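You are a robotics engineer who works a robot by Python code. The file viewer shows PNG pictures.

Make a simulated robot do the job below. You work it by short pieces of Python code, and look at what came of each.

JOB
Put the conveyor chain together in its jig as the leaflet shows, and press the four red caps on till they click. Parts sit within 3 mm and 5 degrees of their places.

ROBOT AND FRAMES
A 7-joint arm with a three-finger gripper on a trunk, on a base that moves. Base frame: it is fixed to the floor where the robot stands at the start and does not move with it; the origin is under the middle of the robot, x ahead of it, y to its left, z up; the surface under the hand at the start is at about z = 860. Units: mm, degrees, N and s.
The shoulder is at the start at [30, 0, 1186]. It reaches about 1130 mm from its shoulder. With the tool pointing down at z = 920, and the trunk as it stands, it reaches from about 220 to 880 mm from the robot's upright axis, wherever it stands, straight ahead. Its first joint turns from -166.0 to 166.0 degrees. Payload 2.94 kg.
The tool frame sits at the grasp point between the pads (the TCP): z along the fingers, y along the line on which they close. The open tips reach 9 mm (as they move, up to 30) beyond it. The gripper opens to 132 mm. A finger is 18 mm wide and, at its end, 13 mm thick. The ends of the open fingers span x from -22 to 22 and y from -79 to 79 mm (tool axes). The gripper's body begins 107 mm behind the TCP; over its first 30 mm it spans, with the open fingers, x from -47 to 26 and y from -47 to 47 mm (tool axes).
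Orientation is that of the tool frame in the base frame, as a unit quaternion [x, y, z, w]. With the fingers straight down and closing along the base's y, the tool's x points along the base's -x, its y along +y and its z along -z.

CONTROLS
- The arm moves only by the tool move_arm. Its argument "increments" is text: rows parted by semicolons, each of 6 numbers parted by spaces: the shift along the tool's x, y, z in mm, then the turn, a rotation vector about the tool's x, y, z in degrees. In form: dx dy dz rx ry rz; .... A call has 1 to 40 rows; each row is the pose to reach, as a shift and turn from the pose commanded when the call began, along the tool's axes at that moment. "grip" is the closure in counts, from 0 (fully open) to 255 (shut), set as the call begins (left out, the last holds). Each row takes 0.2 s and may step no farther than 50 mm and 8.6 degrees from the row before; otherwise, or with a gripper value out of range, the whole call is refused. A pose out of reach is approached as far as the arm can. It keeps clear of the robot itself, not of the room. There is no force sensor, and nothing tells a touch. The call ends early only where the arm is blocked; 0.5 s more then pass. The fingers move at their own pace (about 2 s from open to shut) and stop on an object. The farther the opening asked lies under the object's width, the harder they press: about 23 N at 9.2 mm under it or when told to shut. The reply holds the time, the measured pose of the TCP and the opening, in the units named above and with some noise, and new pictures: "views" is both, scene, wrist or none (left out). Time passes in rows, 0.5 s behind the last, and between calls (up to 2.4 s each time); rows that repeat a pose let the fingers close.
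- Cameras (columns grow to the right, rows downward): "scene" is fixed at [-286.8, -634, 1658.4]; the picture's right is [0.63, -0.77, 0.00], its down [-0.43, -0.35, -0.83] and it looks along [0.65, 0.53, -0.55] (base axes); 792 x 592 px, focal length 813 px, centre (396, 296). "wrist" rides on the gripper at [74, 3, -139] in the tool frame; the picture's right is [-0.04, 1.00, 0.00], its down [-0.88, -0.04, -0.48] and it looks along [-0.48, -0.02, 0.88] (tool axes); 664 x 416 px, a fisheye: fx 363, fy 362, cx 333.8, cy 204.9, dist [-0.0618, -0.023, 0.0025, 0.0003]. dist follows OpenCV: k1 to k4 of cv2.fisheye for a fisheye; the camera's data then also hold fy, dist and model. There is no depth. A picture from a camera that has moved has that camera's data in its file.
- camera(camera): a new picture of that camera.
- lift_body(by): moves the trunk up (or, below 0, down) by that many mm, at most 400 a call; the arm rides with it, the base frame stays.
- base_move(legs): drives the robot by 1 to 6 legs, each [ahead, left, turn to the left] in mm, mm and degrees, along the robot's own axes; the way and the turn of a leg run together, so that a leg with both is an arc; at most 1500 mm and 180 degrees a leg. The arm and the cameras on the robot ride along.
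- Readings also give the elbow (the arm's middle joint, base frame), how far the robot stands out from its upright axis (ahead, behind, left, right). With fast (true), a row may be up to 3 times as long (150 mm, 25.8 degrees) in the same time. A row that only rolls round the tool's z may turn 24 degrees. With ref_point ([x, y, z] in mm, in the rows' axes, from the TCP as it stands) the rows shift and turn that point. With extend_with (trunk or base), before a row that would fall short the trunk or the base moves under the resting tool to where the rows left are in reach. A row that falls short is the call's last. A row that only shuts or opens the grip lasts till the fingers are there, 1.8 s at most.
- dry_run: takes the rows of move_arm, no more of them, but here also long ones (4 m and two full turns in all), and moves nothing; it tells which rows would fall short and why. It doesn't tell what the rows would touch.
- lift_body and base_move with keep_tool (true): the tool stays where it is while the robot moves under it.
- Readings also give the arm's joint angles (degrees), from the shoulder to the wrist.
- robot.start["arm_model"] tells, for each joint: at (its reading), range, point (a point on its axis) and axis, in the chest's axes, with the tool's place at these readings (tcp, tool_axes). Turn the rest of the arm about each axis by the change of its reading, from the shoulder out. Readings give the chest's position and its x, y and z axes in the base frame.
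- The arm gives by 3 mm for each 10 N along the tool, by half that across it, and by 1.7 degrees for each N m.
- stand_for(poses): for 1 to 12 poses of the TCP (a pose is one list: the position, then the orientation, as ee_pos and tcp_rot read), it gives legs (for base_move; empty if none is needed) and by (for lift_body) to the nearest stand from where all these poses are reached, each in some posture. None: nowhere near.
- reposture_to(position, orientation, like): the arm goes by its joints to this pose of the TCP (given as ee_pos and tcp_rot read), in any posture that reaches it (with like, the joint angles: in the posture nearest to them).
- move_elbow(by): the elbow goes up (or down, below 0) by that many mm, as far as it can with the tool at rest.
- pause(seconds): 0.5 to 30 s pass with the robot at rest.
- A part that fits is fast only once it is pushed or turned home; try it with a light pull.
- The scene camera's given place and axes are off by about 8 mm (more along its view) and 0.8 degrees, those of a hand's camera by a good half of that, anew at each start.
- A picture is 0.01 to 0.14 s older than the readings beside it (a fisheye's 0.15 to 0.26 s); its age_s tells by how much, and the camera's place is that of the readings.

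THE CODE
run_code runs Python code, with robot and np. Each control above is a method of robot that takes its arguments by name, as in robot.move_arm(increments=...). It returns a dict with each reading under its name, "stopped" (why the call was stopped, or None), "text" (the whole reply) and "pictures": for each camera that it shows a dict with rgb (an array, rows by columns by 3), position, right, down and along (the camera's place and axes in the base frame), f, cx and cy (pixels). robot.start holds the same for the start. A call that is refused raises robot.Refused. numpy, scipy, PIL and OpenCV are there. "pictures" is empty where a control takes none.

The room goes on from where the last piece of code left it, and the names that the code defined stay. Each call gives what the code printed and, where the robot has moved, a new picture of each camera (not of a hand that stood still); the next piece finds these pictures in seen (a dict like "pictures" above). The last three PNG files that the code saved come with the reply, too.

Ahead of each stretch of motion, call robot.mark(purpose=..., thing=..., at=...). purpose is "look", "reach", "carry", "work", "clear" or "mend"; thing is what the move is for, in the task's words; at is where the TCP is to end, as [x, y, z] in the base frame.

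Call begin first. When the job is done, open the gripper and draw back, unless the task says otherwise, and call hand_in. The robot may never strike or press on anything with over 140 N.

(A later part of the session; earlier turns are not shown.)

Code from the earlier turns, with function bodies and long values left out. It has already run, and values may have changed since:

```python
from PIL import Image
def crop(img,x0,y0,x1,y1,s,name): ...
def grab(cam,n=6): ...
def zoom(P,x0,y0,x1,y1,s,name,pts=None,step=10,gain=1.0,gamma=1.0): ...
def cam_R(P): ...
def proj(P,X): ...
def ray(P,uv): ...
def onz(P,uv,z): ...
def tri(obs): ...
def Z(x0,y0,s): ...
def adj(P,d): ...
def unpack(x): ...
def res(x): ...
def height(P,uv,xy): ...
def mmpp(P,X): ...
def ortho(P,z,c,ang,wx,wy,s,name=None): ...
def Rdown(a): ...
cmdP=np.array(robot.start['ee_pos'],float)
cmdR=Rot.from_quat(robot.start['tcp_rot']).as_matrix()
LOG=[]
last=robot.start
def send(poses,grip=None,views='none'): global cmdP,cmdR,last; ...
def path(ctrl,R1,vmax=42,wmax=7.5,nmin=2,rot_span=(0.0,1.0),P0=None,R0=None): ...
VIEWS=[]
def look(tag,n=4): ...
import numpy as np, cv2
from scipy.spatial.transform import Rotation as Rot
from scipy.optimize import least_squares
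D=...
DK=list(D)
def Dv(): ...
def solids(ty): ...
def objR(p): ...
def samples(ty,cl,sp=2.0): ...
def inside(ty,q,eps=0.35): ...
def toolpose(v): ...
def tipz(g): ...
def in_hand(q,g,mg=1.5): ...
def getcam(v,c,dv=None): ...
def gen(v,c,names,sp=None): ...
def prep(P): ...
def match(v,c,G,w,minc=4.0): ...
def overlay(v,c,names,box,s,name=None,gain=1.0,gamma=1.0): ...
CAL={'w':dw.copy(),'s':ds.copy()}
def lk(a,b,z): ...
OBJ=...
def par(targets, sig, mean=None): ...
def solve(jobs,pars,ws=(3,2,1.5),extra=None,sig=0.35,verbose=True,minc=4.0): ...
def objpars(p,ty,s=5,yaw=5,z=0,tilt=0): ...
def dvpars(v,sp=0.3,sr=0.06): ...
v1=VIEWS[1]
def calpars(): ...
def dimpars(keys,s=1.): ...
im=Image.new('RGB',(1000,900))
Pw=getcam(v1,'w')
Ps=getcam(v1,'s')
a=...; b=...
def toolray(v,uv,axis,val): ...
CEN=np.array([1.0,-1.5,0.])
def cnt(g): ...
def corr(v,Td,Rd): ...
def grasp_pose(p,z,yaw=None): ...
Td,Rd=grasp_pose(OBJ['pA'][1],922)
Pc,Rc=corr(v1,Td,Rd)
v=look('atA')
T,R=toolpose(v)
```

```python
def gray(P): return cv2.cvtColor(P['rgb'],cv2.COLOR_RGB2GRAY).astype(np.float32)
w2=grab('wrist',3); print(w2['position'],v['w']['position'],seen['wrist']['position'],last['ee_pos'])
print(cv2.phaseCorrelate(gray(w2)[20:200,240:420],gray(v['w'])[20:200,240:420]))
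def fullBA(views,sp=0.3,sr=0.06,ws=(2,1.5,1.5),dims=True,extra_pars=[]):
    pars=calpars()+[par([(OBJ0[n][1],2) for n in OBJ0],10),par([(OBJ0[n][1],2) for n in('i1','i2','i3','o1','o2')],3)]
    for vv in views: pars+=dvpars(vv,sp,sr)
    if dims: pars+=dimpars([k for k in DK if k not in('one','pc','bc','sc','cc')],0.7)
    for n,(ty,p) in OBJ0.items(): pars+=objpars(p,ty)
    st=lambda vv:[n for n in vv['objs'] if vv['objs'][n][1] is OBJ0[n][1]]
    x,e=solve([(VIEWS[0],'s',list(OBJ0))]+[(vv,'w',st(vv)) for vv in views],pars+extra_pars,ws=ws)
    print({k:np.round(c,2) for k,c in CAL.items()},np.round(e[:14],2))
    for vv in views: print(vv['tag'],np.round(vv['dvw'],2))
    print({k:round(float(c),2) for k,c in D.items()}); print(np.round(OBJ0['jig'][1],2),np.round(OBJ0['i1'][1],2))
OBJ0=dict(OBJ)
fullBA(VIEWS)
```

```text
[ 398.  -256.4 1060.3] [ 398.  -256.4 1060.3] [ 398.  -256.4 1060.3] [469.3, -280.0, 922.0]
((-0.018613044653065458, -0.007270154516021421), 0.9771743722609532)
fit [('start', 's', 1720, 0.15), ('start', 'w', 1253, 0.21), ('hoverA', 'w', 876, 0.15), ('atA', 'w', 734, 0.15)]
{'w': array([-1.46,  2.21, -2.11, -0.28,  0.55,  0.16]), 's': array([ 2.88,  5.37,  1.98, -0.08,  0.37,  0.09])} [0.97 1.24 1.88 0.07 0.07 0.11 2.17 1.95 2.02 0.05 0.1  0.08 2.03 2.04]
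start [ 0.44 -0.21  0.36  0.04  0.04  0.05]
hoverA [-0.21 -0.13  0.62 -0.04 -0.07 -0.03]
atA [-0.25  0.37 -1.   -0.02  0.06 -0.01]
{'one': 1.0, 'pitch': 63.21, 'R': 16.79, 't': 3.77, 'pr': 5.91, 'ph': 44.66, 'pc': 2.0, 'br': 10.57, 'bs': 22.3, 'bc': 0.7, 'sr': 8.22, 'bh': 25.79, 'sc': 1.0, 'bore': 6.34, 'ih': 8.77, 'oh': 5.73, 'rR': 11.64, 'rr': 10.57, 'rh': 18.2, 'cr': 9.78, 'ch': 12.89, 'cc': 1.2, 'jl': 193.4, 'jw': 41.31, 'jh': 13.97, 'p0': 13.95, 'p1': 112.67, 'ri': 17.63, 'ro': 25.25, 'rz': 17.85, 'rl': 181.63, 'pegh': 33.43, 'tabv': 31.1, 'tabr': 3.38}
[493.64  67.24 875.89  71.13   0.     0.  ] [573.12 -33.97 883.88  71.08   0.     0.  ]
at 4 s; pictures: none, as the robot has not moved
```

```python
def tv(v):   # tool pose as the pictures tell it
    T,R=toolpose(v); P1=adj(v['w'],CAL['w']); P2=getcam(v,'w'); M=cam_R(P2)@cam_R(P1).T
    return P2['position']+M@(T-P1['position']),M@R
def toolray(v,uv,axis,val):
    P=getcam(v,'w'); T,R=tv(v); o=(P['position']-T)@R; d=ray(P,np.array(uv,float))@R; return o+d*(val-o[axis])/d[axis]
def cen():
    ob=[((430.6,134),22,1),((428.7,168),4,1),((426.3,183.5),-4,1),((231.8,166.5),9,-1),((237,198.5),-9,-1)]
    P=getcam(v1,'w'); T,R=tv(v1)
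    o=least_squares(lambda q:np.concatenate([proj(P,T+R@np.array([q[0]+x,q[1]+s*47.95,q[2]]))-uv for uv,x,s in ob]),[0,0,20.]); return o.x,np.round(o.fun,1)
fullBA(VIEWS,0.8,0.08)
c,e=cen(); print(c,e); CEN=np.r_[c[:2],0]
def rel(v,n):
    T,R=tv(v); p=v['objs'][n][1]; Rr=R.T@objR(p); return np.round((p[:3]-T)@R-CEN,2),np.round(np.degrees([np.arctan2(Rr[0,0],Rr[1,0]),np.arcsin(Rr[0,2]),np.arcsin(Rr[1,2])]),2)
print(rel(v,'pA'))
robot.mark(purpose='reach',thing='first pin link',at=[float(a) for a in cmdP])
send([(cmdP,cmdR)],grip=cnt(63))
v=look('gripA'); v['objs']=dict(OBJ); v['objs']['pA']=('pin',OBJ['pA'][1].copy())
def fitview(v,mov=[],ws=(5,3,2,1.5),sp=1.5,sr=0.1,skip=[],cams='w'):
    pars=dvpars(v,sp,sr)
    for n,kw in mov: pars+=objpars(v['objs'][n][1],v['objs'][n][0],**kw)
    names=[n for n in v['objs'] if n not in skip]
    x,e=solve([(v,'w',names)]+([(v,'s',[n for n,_ in mov])] if 's' in cams else []),pars,ws=ws); print('dvw',np.round(v['dvw'],2),'sd',np.round(e[6:],2))
fitview(v,[('pA',dict(s=3,yaw=3,z=1,tilt=1))]); print(rel(v,'pA'),np.round(v['objs']['pA'][1]-OBJ['pA'][1],2))
overlay(v,'w',list(OBJ),(190,80,490,280),4,'a.png');
```

```text
fit [('start', 's', 1724, 0.16), ('start', 'w', 1261, 0.2), ('hoverA', 'w', 870, 0.14), ('atA', 'w', 727, 0.15)]
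{'w': array([-0.61,  1.88, -2.3 , -0.35,  0.48,  0.18]), 's': array([ 1.35,  4.93,  2.32, -0.08,  0.43,  0.1 ])} [1.1  1.32 1.94 0.08 0.08 0.12 2.44 1.96 2.52 0.05 0.11 0.09 2.04 2.05]
start [ 0.89 -0.29  0.43  0.03  0.01  0.05]
hoverA [-0.52 -0.16  0.68 -0.06 -0.02 -0.02]
atA [-0.43  0.65 -1.2   0.    0.06 -0.01]
{'one': 1.0, 'pitch': 63.23, 'R': 16.8, 't': 3.78, 'pr': 5.91, 'ph': 44.6, 'pc': 2.0, 'br': 10.57, 'bs': 22.36, 'bc': 0.7, 'sr': 8.24, 'bh': 25.74, 'sc': 1.0, 'bore': 6.34, 'ih': 8.76, 'oh': 5.73, 'rR': 11.62, 'rr': 10.57, 'rh': 18.24, 'cr': 9.79, 'ch': 12.83, 'cc': 1.2, 'jl': 193.43, 'jw': 41.34, 'jh': 13.83, 'p0': 13.96, 'p1': 112.62, 'ri': 17.59, 'ro': 25.23, 'rz': 17.68, 'rl': 181.85, 'pegh': 32.98, 'tabv': 31.12, 'tabr': 3.38}
[494.02  67.63 876.06  71.08   0.     0.  ] [573.45 -33.57 883.96  71.03   0.     0.  ]
[ 0.51084836 -0.84455729 17.56807011] [-0.4 -0.7 -0.5  0.1  0.8 -0.7 -0.1  0.5  0.3  0.9]
(array([ 1.03, -1.28, 47.27]), array([-0.19, -0.21,  0.01]))
t 5.5 n 1 cmd [ 469.8 -281.4  920.6] err [ 0.4 -0.5  1.8] rot [ 0.29 -0.22 -0.12] gap 73.7 
fit [('gripA', 'w', 807, 0.15)]
dvw [-0.14  0.24 -1.2   0.04 -0.04 -0.01] sd [0.17 0.11 0.21 0.44 0.45 0.64]
(array([ 0.36,  0.69, 46.36]), array([-0.22, -0.68,  0.19])) [ 0.84  1.79  0.08 -0.55 -0.02  0.53]
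at 6 s; pictures: scene, wrist, a.png
```

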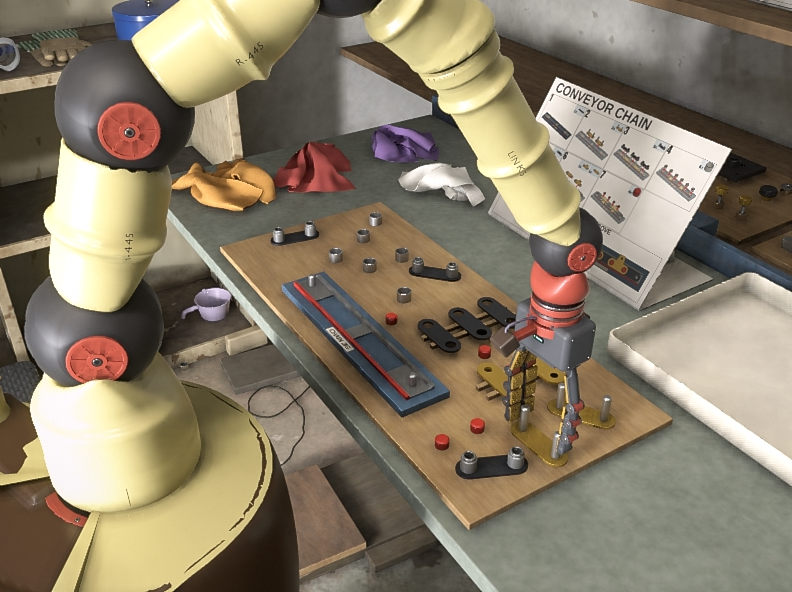

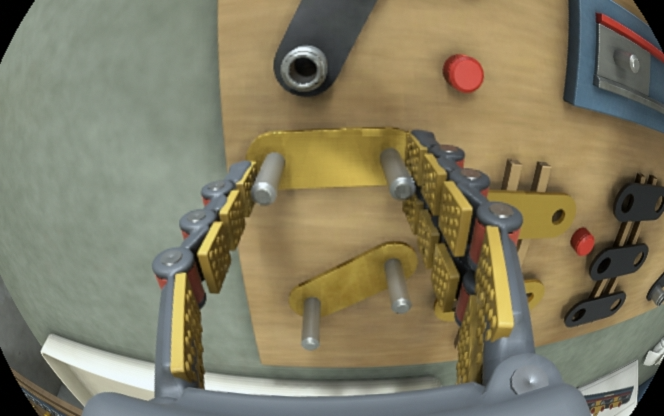

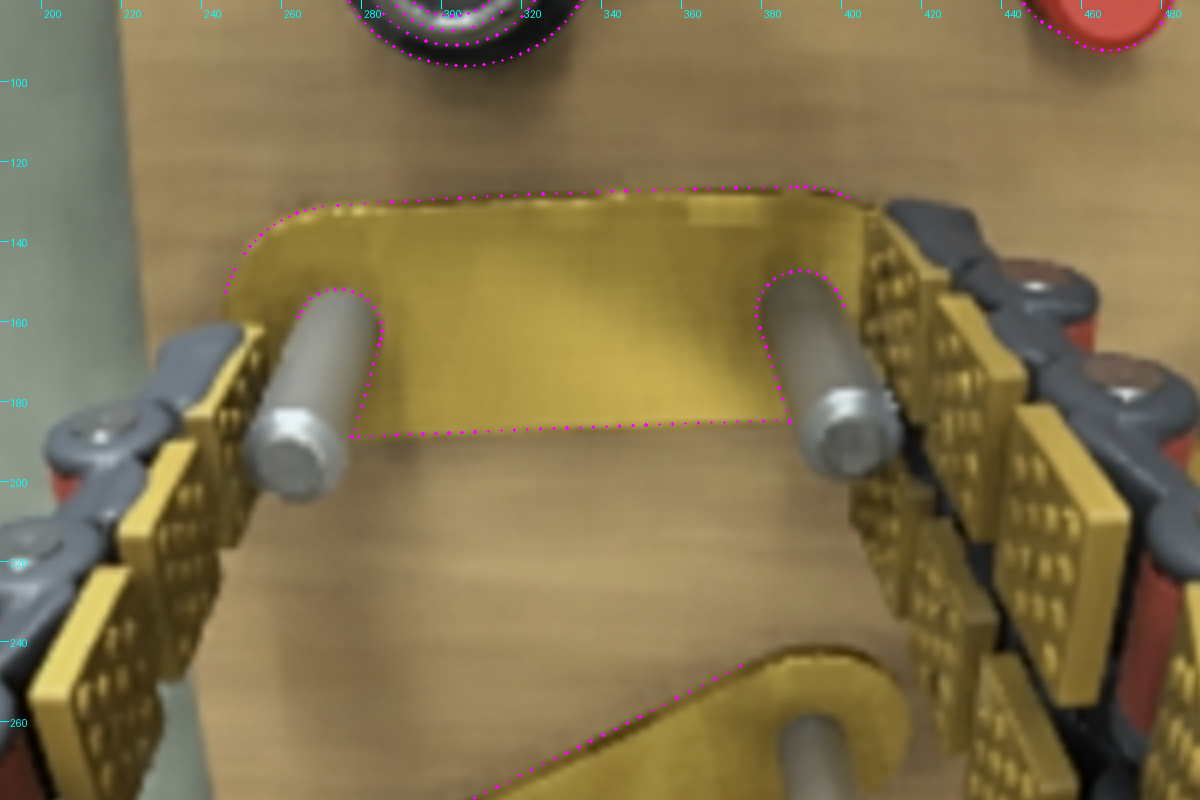

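```python
def held_of(v,n):
    T,R=tv(v); p=v['objs'][n][1]; return R.T@(p[:3]-T),R.T@objR(p)
def pose_from(T,R,H):
    Ro=R@H[1]; z=Ro[:,2]; ax=np.cross([0,0,1.],z); s=np.linalg.norm(ax); rv=ax/s*np.arcsin(s) if s>1e-9 else np.zeros(3)
    Rz=Rot.from_rotvec(rv).as_matrix().T@Ro
    return np.r_[T+R@H[0],np.degrees(np.arctan2(Rz[1,0],Rz[0,0])),np.degrees(rv[:2])]
def slot(u,dz,vv=0):
    j=OBJ['jig'][1]; return np.r_[j[:3]+objR(j)@np.array([u*D['pitch'],vv,D['jh']+dz]),j[3],0,0]
def tool_for(p,H,level=0.):
    R=objR(p)@H[1].T
    if level<1:   # keep the hand upright, only match the heading
        Ru=Rdown(np.degrees(np.arctan2(R[1,1],R[0,1]))); R=Rot.from_rotvec(level*Rot.from_matrix(R@Ru.T).as_rotvec()).as_matrix()@Ru
    return p[:3]-R@H[0],R
def corr(v,Td,Rd):
    T,R=tv(v); return Td+(v['cmdP']-T),(v['cmdR']@R.T)@Rd
def offs(v):
    T,R=tv(v); return np.round(T-v['cmdP'],2),np.round(np.degrees(Rot.from_matrix(R@v['cmdR'].T).as_rotvec()),2)
for vv in VIEWS: print(vv['tag'],offs(vv))
H=held_of(v,'pA'); goal=slot(1,0)
Td,Rd=tool_for(goal+[0,0,14,0,0,0],H); Pc,Rc=corr(v,Td,Rd)
robot.mark(purpose='carry',thing='first pin link',at=[float(a) for a in Td-[0,0,14]])
send(path([cmdP+[0,0,95],Pc+[0,0,85],Pc],Rc,rot_span=(0.1,0.9)))
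def look_held(tag,n,H):
    v=look(tag); v['objs']=dict(OBJ); v['objs'][n]=(OBJ[n][0],pose_from(*toolpose(v),H)); return v
def fit_held(v,n,H,skip=[],kw=dict(s=1.5,yaw=1.5,z=1,tilt=1),ws=(5,3,2,1.5)):
    x,e=solve([(v,'w',[m for m in v['objs'] if m!=n and m not in skip])],dvpars(v,1.5,0.1),ws=ws)
    v['objs'][n]=(OBJ[n][0],pose_from(*tv(v),H)); p=v['objs'][n][1]
    x,e2=solve([(v,'w',[n])],objpars(p,OBJ[n][0],**kw),ws=(3,2,1.5))
    print('dvw',np.round(v['dvw'],2),'offs',offs(v),'rel',rel(v,n),'sd',np.round(e2,2))
def inj(p):
    j=OBJ['jig'][1]; q=(p[:3]-j[:3])@objR(j); return np.round(np.r_[q[0],q[1],q[2]-D['jh'],(p[3]-j[3]+90)%180-90,p[4:6]],2)
v=look_held('hovpA','pA',H); fit_held(v,'pA',H); print(inj(v['objs']['pA'][1]))
overlay(v,'w',list(OBJ),(60,40,600,300),2.7,'a.png');
```

```text
start (array([-0.03,  1.76, -0.53]), array([ 0.06, -0.02,  0.02]))
hoverA (array([-2.5 ,  0.72,  0.76]), array([ 0.28, -0.04,  0.21]))
atA (array([-0.93,  1.81,  2.69]), array([ 0.28, -0.19,  0.34]))
gripA (array([-1.24,  1.84,  1.87]), array([ 0.31, -0.18, -0.17]))
t 9.9 n 16 cmd [516.6 125.5 948.4] err [-2.   1.9  1.2] rot [-0.15 -0.1   0.11] gap 73.7 
fit [('hovpA', 'w', 748, 0.2)]
fit [('hovpA', 'w', 130, 0.23)]
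dvw [-1.24  1.35  1.47 -0.15  0.13  0.06] offs (array([-1.4 ,  0.69,  1.42]), array([ 0.06, -0.19,  0.18])) rel (array([ 0.48,  0.74, 46.02]), array([-0.2 , -0.89,  0.21])) sd [0.16 0.12 0.21 0.43 0.5  0.57]
[61.94 -0.18 13.89  0.37 -0.17  0.9 ]
at 10 s; pictures: scene, wrist, a.png
```

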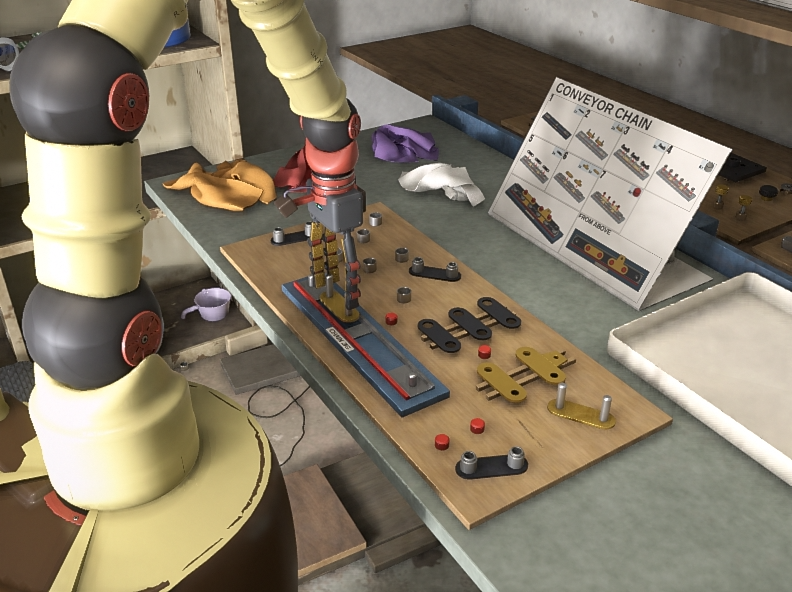

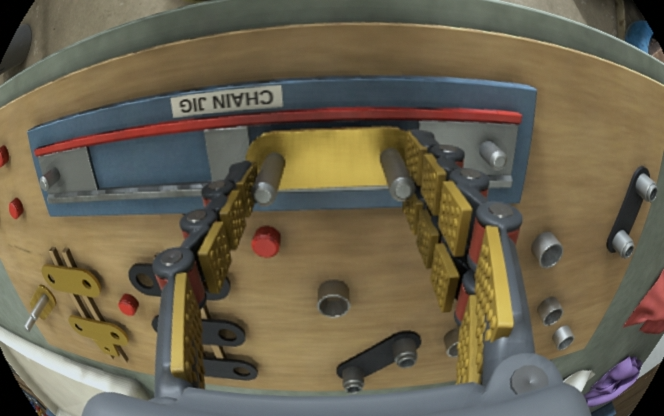

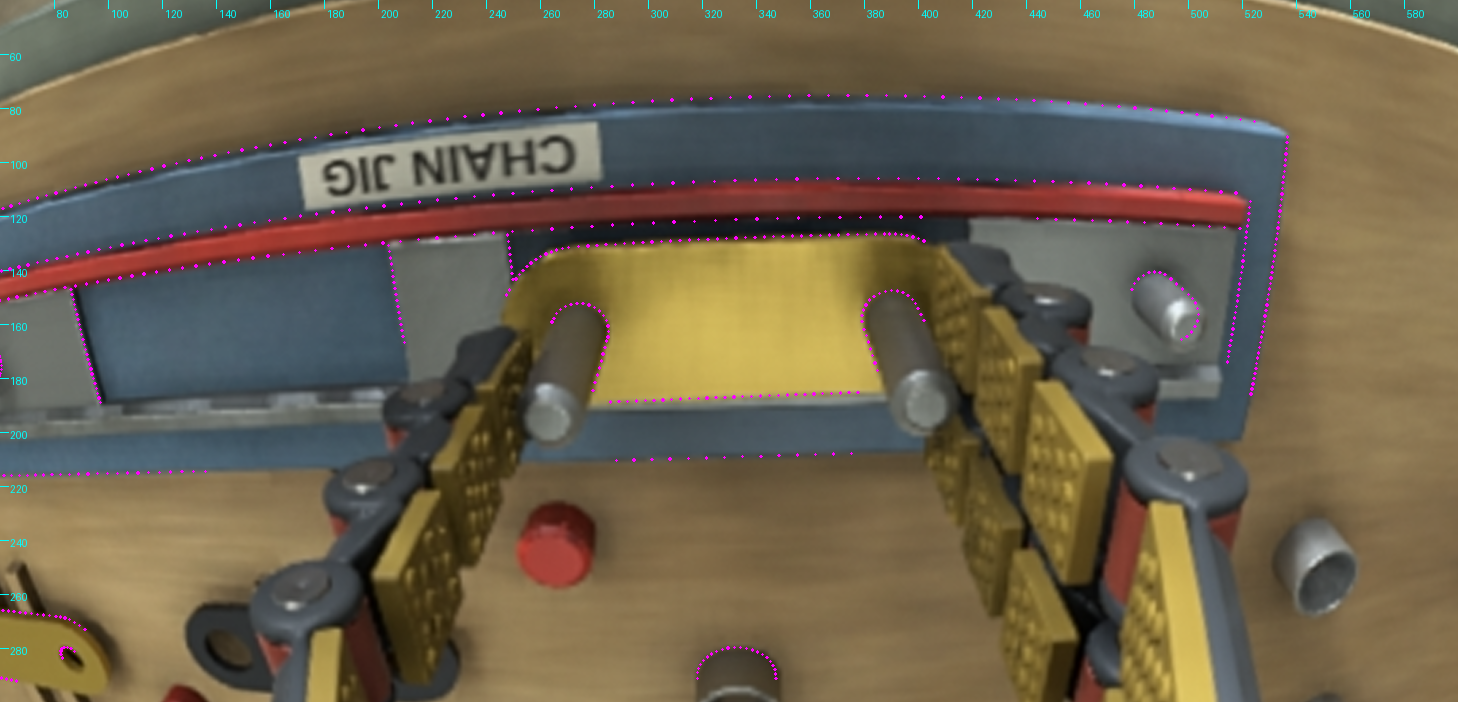

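```python
def tipz(g): return 24.5-57*(1-np.sqrt(max(1-((g/2-21.8)/57)**2,0.01)))
def in_hand(q,g,mg=1.0):
    x,y,z=q[...,0]-CEN[0],q[...,1]-CEN[1],q[...,2]; tz=tipz(g); h=g/2
    th=np.where(z>tz-20,14,22)+mg; wx=np.where(y>0,23,10.5)+mg
    hh=np.where(z>tz-76,h,h+(z-(tz-76))/(-112-(tz-76))*(22-h))
    f=(z<tz+mg)&(z>-115)&(np.abs(y)>hh-mg)&(np.abs(y)<hh+th)&(np.abs(x)<wx)
    f|=(z<-104)&(z>-400)&(x>-55)&(x<28)&(np.abs(y)<55)
    return f
D['pegh']=37.5
fullBA([VIEWS[i] for i in(0,1,2,4)],0.9,0.12,ws=(2.5,2,1.5,1.5))
c,e=cen(); print(c); CEN=np.r_[c[:2],0]
H=held_of(v,'pA'); fit_held(v,'pA',H); print(inj(v['objs']['pA'][1]))
a=overlay(v,'w',list(OBJ),(20,60,340,260),4.4); b=overlay(v,'w',list(OBJ),(300,60,620,280),4.4)
a.save('a.png'); b.save('b.png')
```

```text
fit [('start', 's', 1723, 0.16), ('start', 'w', 1372, 0.23), ('hoverA', 'w', 1118, 0.14), ('atA', 'w', 1146, 0.16), ('hovpA', 'w', 1116, 0.16)]
{'w': array([-0.41,  2.39, -1.55, -0.38,  0.52,  0.11]), 's': array([ 2.57,  4.18,  2.33, -0.12,  0.36,  0.03])} [1.06 1.28 1.93 0.07 0.08 0.11 2.13 1.88 2.39 0.04 0.09 0.07 2.02 2.02]
start [ 0.94 -0.41 -0.    0.07  0.01  0.03]
hoverA [-0.4  -0.3   0.38 -0.05 -0.02 -0.03]
atA [-0.32  0.58 -1.46  0.04  0.07 -0.02]
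hovpA [-0.28  0.44  1.01 -0.13  0.04  0.04]
{'one': 1.0, 'pitch': 63.25, 'R': 16.77, 't': 3.91, 'pr': 5.89, 'ph': 44.77, 'pc': 2.0, 'br': 10.6, 'bs': 22.05, 'bc': 0.7, 'sr': 8.2, 'bh': 25.73, 'sc': 1.0, 'bore': 6.32, 'ih': 8.75, 'oh': 5.81, 'rR': 11.73, 'rr': 10.69, 'rh': 18.13, 'cr': 9.74, 'ch': 13.05, 'cc': 1.2, 'jl': 193.76, 'jw': 41.49, 'jh': 13.42, 'p0': 13.83, 'p1': 112.54, 'ri': 17.69, 'ro': 24.63, 'rz': 17.48, 'rl': 181.93, 'pegh': 37.69, 'tabv': 31.18, 'tabr': 3.39}
[494.16  68.27 875.87  71.19   0.     0.  ] [573.7  -33.11 883.72  71.18   0.     0.  ]
[-0.36048525 -0.57093576 17.96116499]
fit [('hovpA', 'w', 1142, 0.15)]
fit [('hovpA', 'w', 173, 0.2)]
dvw [-0.27  0.45  1.01 -0.13  0.04  0.04] offs (array([-2.15,  1.73,  1.36]), array([-0.02, -0.13,  0.15])) rel (array([ 0.45,  0.8 , 46.46]), array([-0.15, -0.68,  0.06])) sd [0.11 0.09 0.15 0.29 0.22 0.21]
[62.28 -0.2  13.99  0.28 -0.17  0.71]
at 10 s; pictures: a.png, b.png
```

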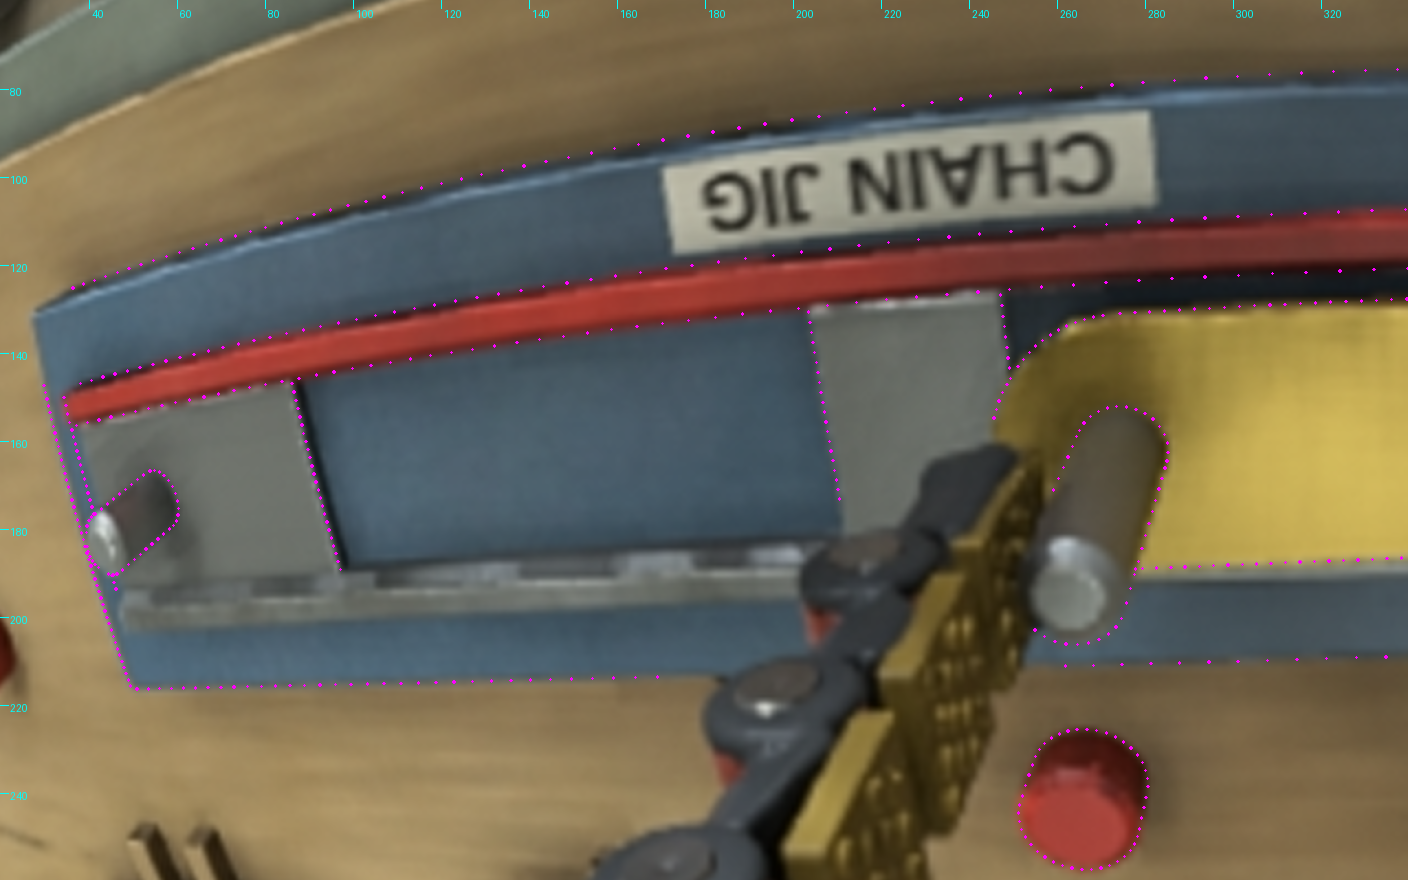

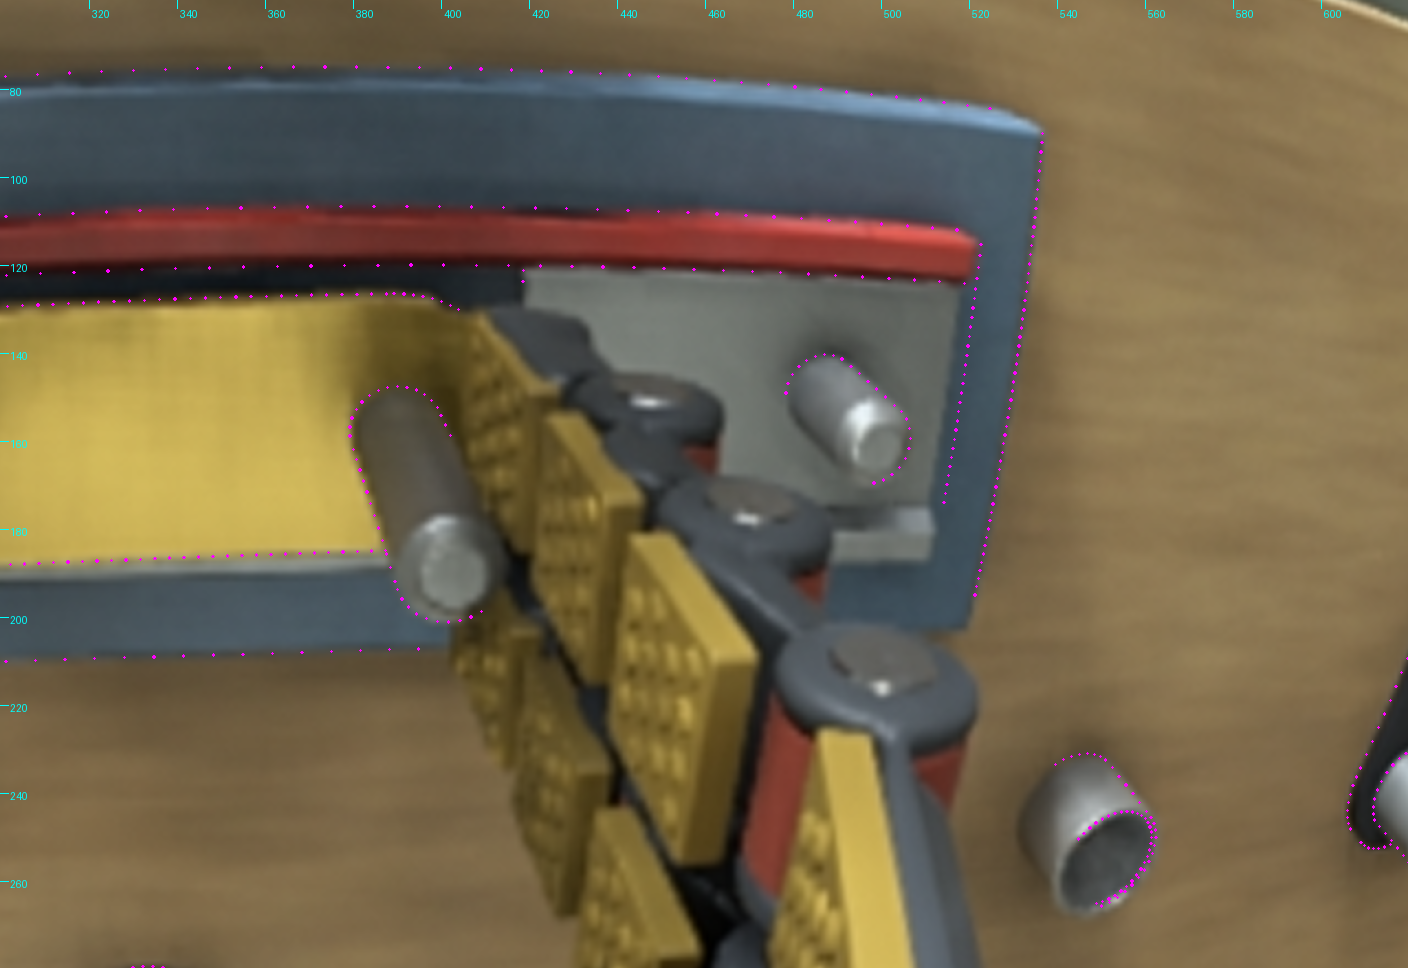

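```python
def lower(v,n,goal,dz=-0.5,level=0.,vmax=6,mid=0.45):
    H=held_of(v,n); Td,Rd=tool_for(goal+[0,0,dz,0,0,0],H,level); Pc,Rc=corr(v,Td,Rd)
    h=cmdP[2]-Pc[2]
    send(path([Pc+[0,0,h*0.95],Pc+[0,0,h*0.8],Pc],Rc,vmax=vmax,rot_span=(0,mid))); return H
H=lower(v,'pA',slot(1,0))
v=look_held('inA','pA',H); fit_held(v,'pA',H); print(inj(v['objs']['pA'][1]))
overlay(v,'w',list(OBJ),(190,80,520,240),3.6,'a.png');
```

```text
t 11.0 n 4 cmd [516.7 126.2 933.9] err [-1.1  0.8  5.4] rot [-0.53  0.3   0.06] gap 73.7 
fit [('inA', 'w', 1135, 0.17)]
fit [('inA', 'w', 176, 0.36)]
dvw [-1.   -0.31  0.03 -0.17  0.08  0.09] offs (array([-1.75,  0.88,  5.7 ]), array([-0.29,  0.09,  0.09])) rel (array([ 0.22,  0.62, 46.45]), array([-0.51, -0.53,  0.75])) sd [0.12 0.1  0.17 0.31 0.23 0.21]
[62.13 -0.78  3.85 -0.42 -0.81  0.96]
at 11 s; pictures: scene, wrist, a.png
```

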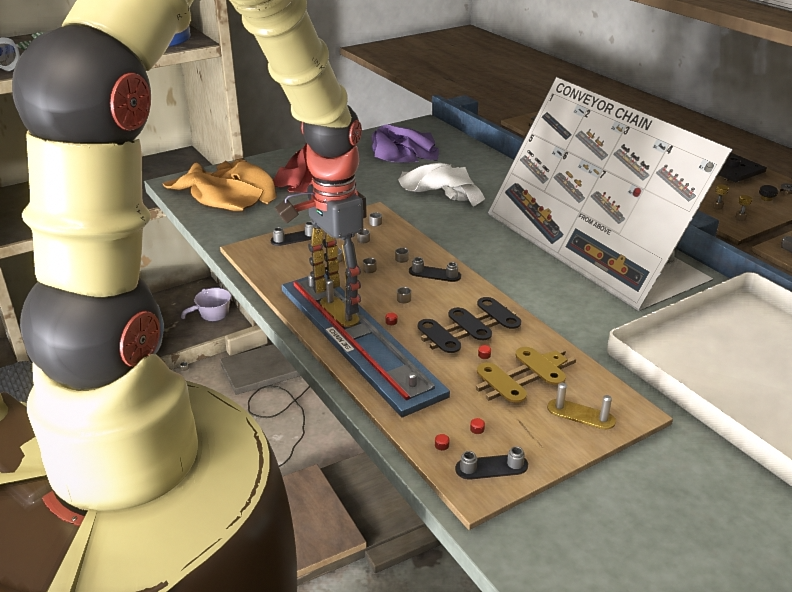

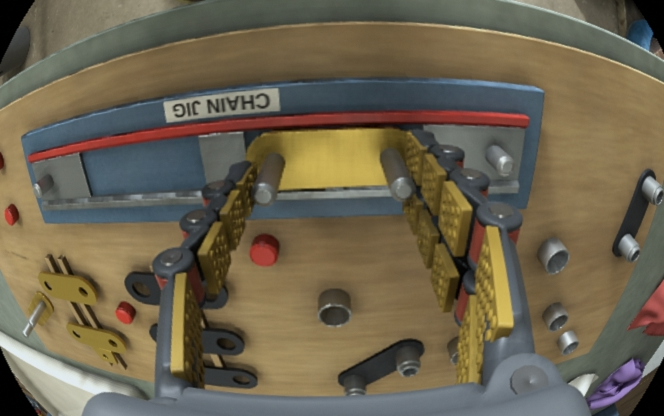

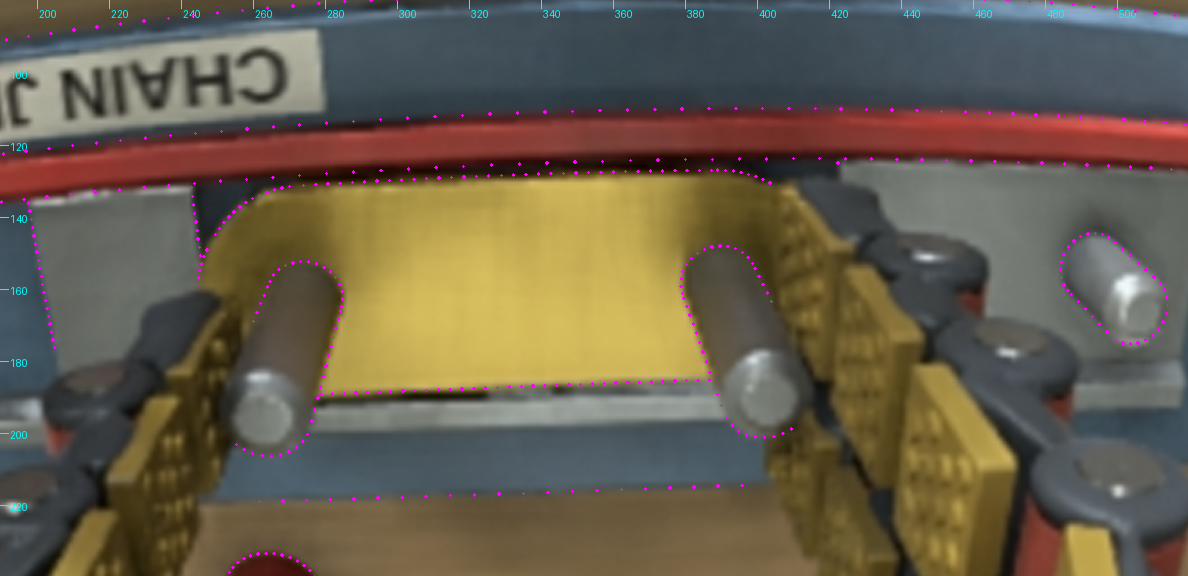

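```python
def jv(u,v_,z=0): return objR(OBJ['jig'][1])@np.array([u,v_,z],float)
robot.mark(purpose='mend',thing='first pin link',at=[float(a) for a in cmdP+jv(1.3,0.4)])
P0=cmdP.copy()
send([(P0+jv(0.4,0.1,3.0),cmdR),(P0+jv(1.3,0.4,4.3),cmdR),(P0+jv(1.4,0.4,3.5),cmdR),(P0+jv(1.3,0.4,1.5),cmdR),(P0+jv(1.3,0.4,0),cmdR)])
v=look_held('inA2','pA',H); fit_held(v,'pA',H); print(inj(v['objs']['pA'][1]))
overlay(v,'w',list(OBJ),(190,80,520,240),3.6,'a.png');
```

```text
t 12.0 n 5 cmd [516.8 127.5 933.9] err [-1.2 -0.2  5.1] rot [-0.64  0.32  0.06] gap 73.7 
fit [('inA2', 'w', 1133, 0.17)]
fit [('inA2', 'w', 176, 0.34)]
dvw [-1.69 -0.16 -0.28  0.12  0.16  0.07] offs (array([-1.51, -0.11,  5.02]), array([-0.37,  0.15,  0.08])) rel (array([ 0.37,  0.42, 46.23]), array([-0.36, -0.78,  0.97])) sd [0.12 0.1  0.17 0.31 0.23 0.21]
[62.29 -0.76  3.39 -0.28 -1.02  1.33]
at 12 s; pictures: scene, wrist, a.png
```

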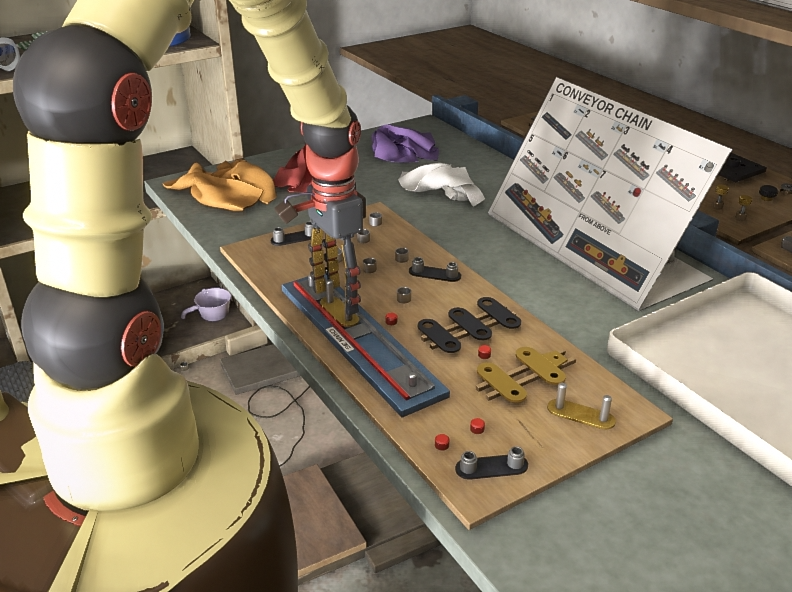

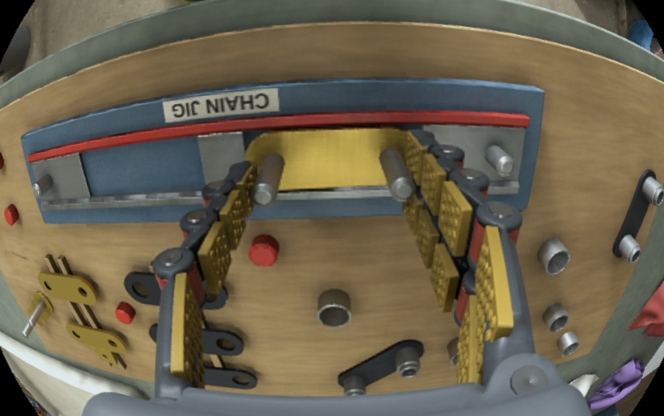

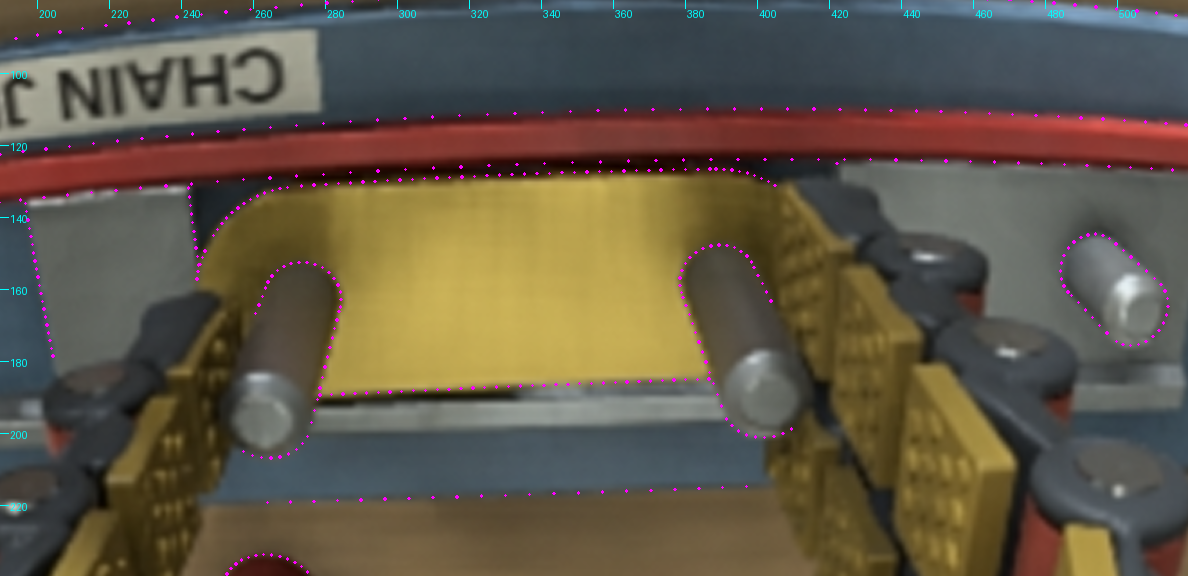

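```python
P0=cmdP.copy()
send([(P0+jv(0,0,3.5),cmdR),(P0+jv(0,0,7),cmdR)])
v=look_held('upA','pA',H); fit_held(v,'pA',H); print(inj(v['objs']['pA'][1]))
for l in LOG[-5:]: print(l['r']['joint angles'],l['r']['chest position'],l['r']['chest axes'],l['r']['robot x, y, heading'])
```

```text
t 12.9 n 2 cmd [516.8 127.5 940.9] err [-1.3  1.6  1.5] rot [-0.15 -0.23 -0.19] gap 73.7 
fit [('upA', 'w', 1101, 0.17)]
fit [('upA', 'w', 169, 0.21)]
dvw [-0.38  0.28  0.69 -0.05  0.05 -0.04] offs (array([-0.87,  1.19,  1.18]), array([-0.05, -0.16, -0.07])) rel (array([ 0.71,  0.47, 46.04]), array([-0.23, -1.06,  0.81])) sd [0.11 0.09 0.15 0.29 0.23 0.2 ]
[64.1  -0.75  6.74 -0.3  -0.45  1.24]
[32.7, 16.9, 31.0, 99.6, 0.2, 32.0, -17.1] [4.0, -0.6, 1185.3] [[1.0, 0.0, -0.0039], [0.0, 1.0, 0.0013], [0.0039, -0.0013, 1.0]] [0.5, 0.2, -0.2]
[-14.8, 12.0, 31.2, 102.6, -0.6, 34.0, 33.7] [5.7, 3.0, 1185.1] [[1.0, 0.0, -0.0043], [0.0, 1.0, -0.0018], [0.0043, 0.0018, 1.0]] [0.5, 0.2, -0.2]
[-14.7, 13.4, 31.6, 101.8, -0.5, 33.6, 33.9] [3.3, 3.4, 1184.9] [[1.0, 0.0002, -0.0031], [-0.0002, 1.0, -0.0025], [0.0031, 0.0025, 1.0]] [0.5, 0.2, -0.2]
[-14.9, 13.3, 31.7, 101.9, -0.9, 33.3, 34.4] [5.1, 1.0, 1186.2] [[1.0, -0.0001, -0.0033], [0.0001, 1.0, -0.0017], [0.0033, 0.0017, 1.0]] [0.5, 0.2, -0.2]
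[-14.8, 12.7, 31.7, 102.2, -0.1, 33.2, 33.8] [4.3, 2.5, 1184.7] [[1.0, 0.0, -0.0043], [0.0, 1.0, -0.0019], [0.0043, 0.0019, 1.0]] [0.5, 0.2, -0.2]
at 13 s; pictures: scene, wrist
```

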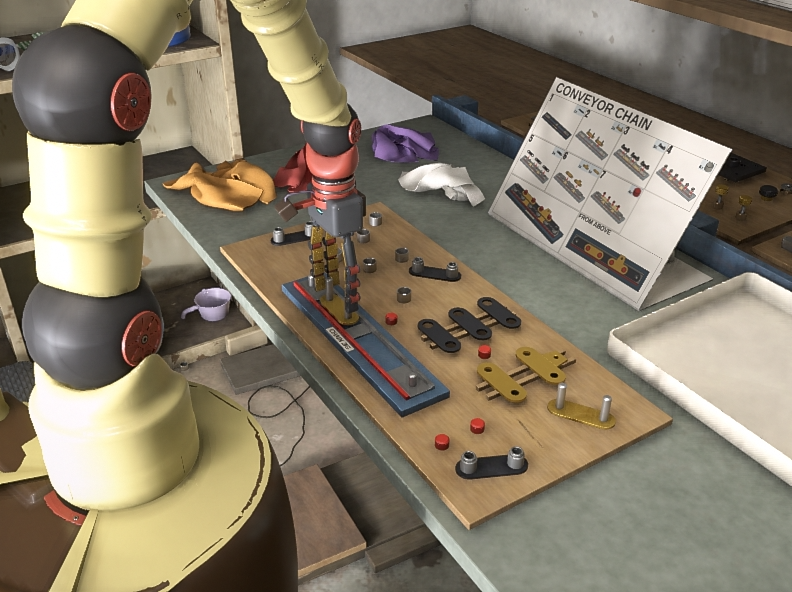

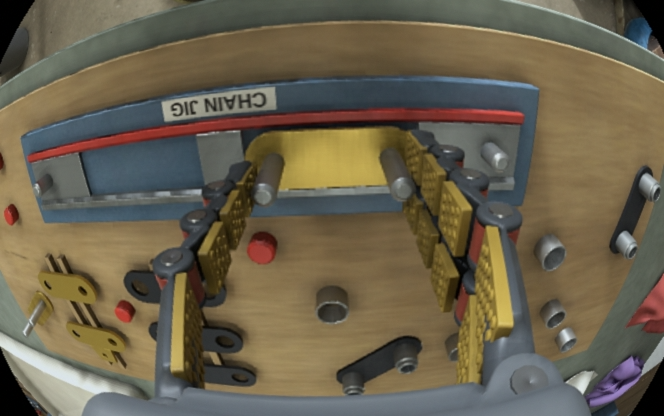

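```python
P0=cmdP.copy(); d=jv(-0.75,0.35)
robot.mark(purpose='carry',thing='first pin link',at=[float(a) for a in P0+d-[0,0,7]])
send([(P0+d+jv(0,0,z),cmdR) for z in(-0.3,-1.2,-2.8,-5,-7.3)])
v=look_held('inA3','pA',H); fit_held(v,'pA',H); print(inj(v['objs']['pA'][1]))
```

```text
t 14.3 n 5 cmd [516.2 126.9 933.6] err [-0.9  0.4  5.2] rot [-0.49  0.53  0.06] gap 73.7 
fit [('inA3', 'w', 1105, 0.17)]
fit [('inA3', 'w', 175, 0.24)]
dvw [-0.82  0.33  0.24 -0.01  0.07  0.04] offs (array([-1.  , -0.08,  5.11]), array([-0.49,  0.35,  0.05])) rel (array([ 0.53,  0.4 , 46.05]), array([-0.27, -0.93,  1.03])) sd [0.11 0.1  0.16 0.29 0.22 0.21]
[61.58 -0.59  3.37 -0.22 -1.14  1.7 ]
at 14 s; pictures: scene, wrist
```

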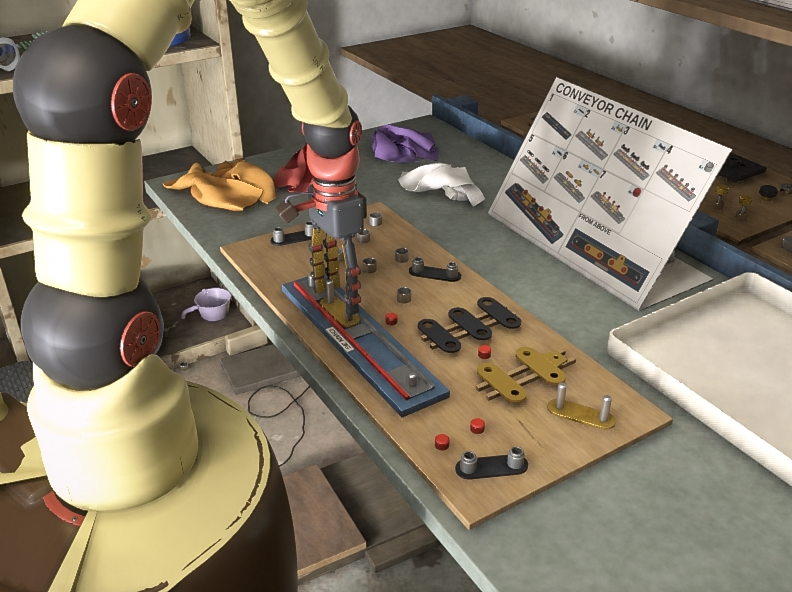

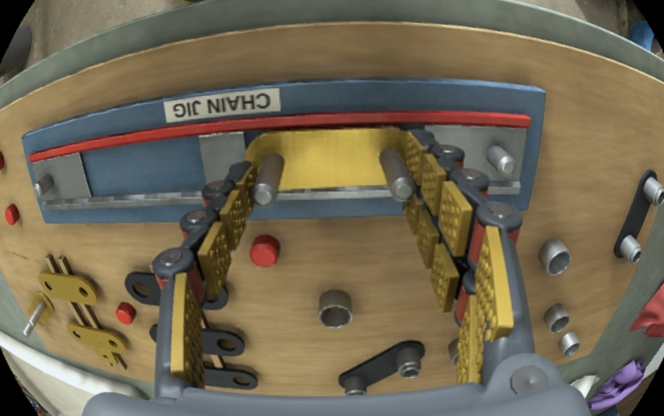

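```python
s=grab('scene',12); v['s']=s
a=zoom(s,300,280,380,345,9,None,gamma=0.7); b=overlay(v,'s',['pA','jig'],(300,280,380,345),9,gamma=0.7)
im=Image.new('RGB',(a.width*2,a.height)); im.paste(a,(0,0)); im.paste(b,(a.width,0)); im.save('a.png')
w=grab('wrist',10)
zoom(w,220,100,440,215,6.5,'b.png',gamma=0.6);
```

```text
at 14 s; pictures: a.png, b.png
```

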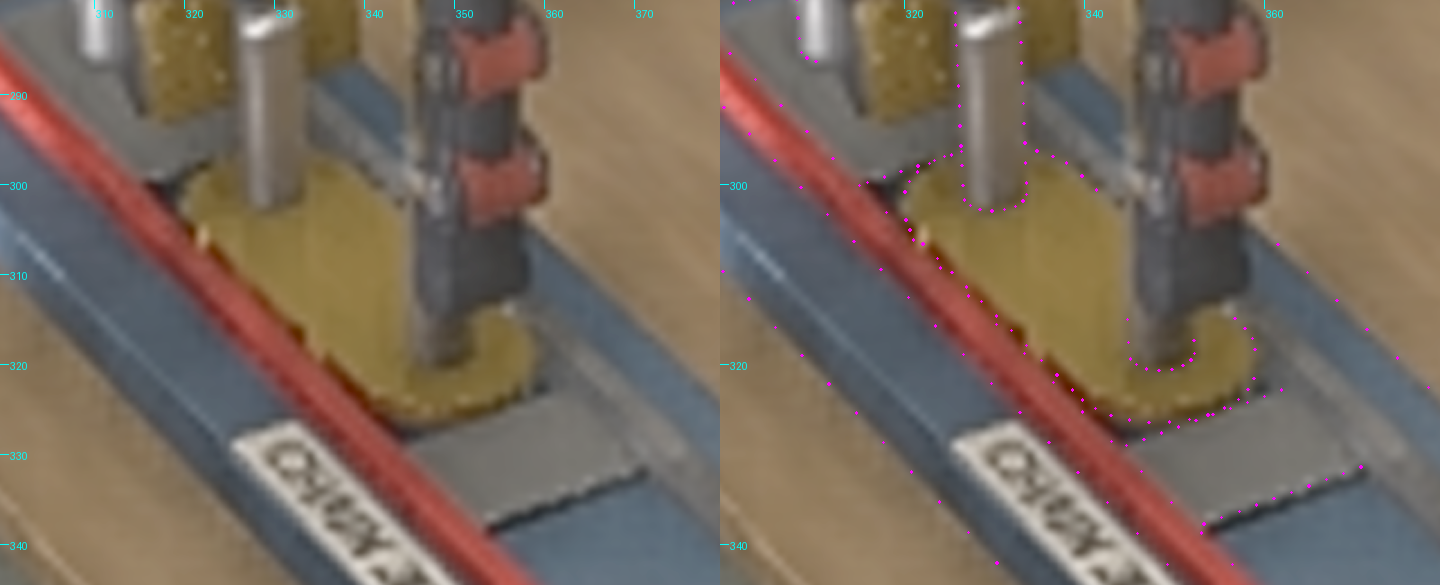

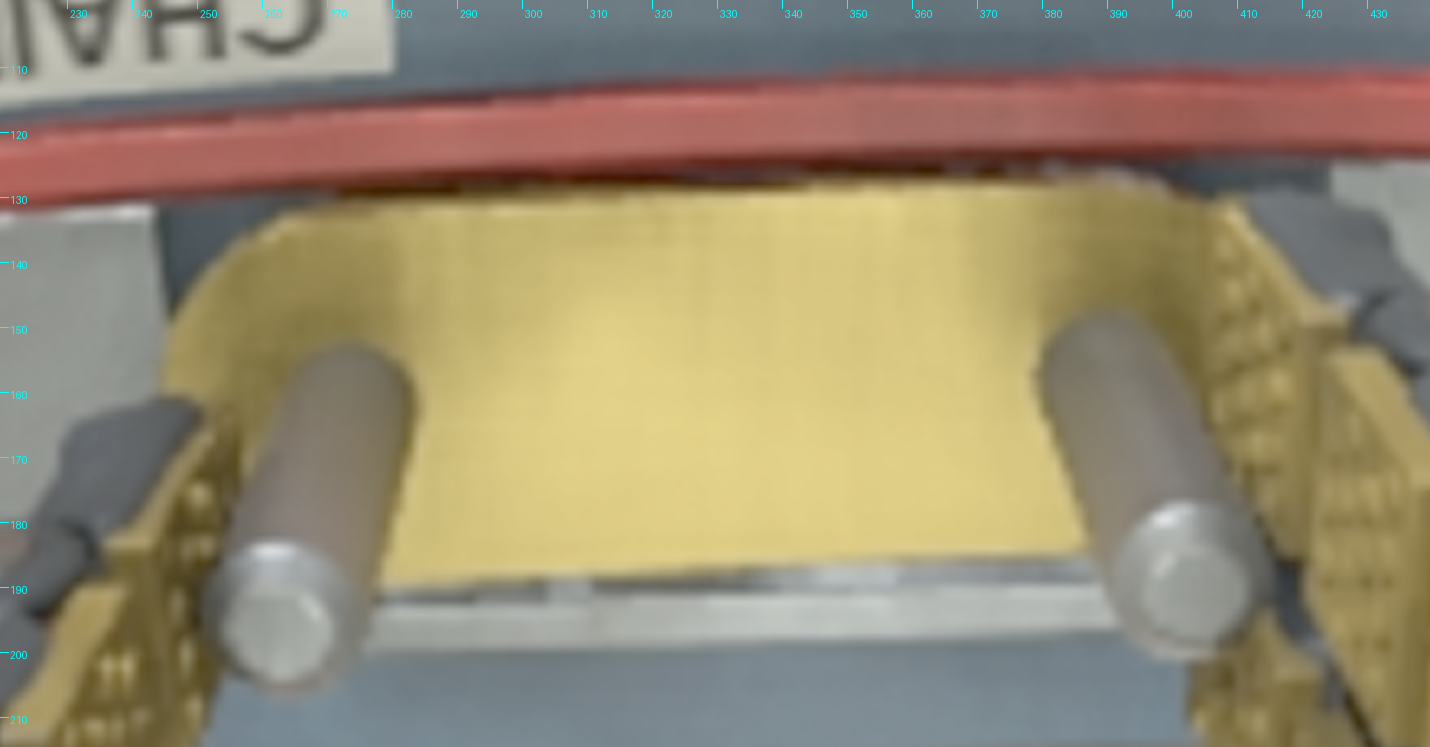

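```python
P0=cmdP.copy()
robot.mark(purpose='mend',thing='first pin link',at=[float(a) for a in P0+jv(1.2,0)])
send([(P0+jv(*q),cmdR) for q in[(0.3,0,2.2),(1.0,0,3.0),(1.8,0,3.0),(2.4,0,2.9),(2.4,0,2.4),(2.0,0,1.4),(1.2,0,0.2)]])
v=look_held('inA4','pA',H); fit_held(v,'pA',H); print(inj(v['objs']['pA'][1]))
```

```text
t 15.9 n 7 cmd [516.6 128.1 933.8] err [1.1 0.3 2.9] rot [ 0.22 -0.06  0.05] gap 73.7 
fit [('inA4', 'w', 1098, 0.18)]
fit [('inA4', 'w', 176, 0.38)]
dvw [ 0.46  0.35  0.55 -0.01 -0.17 -0.13] offs (array([-0.82,  0.64,  3.01]), array([0.04, 0.09, 0.1 ])) rel (array([ 0.42,  0.35, 46.21]), array([-0.25, -0.9 ,  1.05])) sd [0.13 0.1  0.18 0.31 0.23 0.21]
[63.94 -0.71  1.31 -0.15 -0.65  1.41]
at 16 s; pictures: scene, wrist
```

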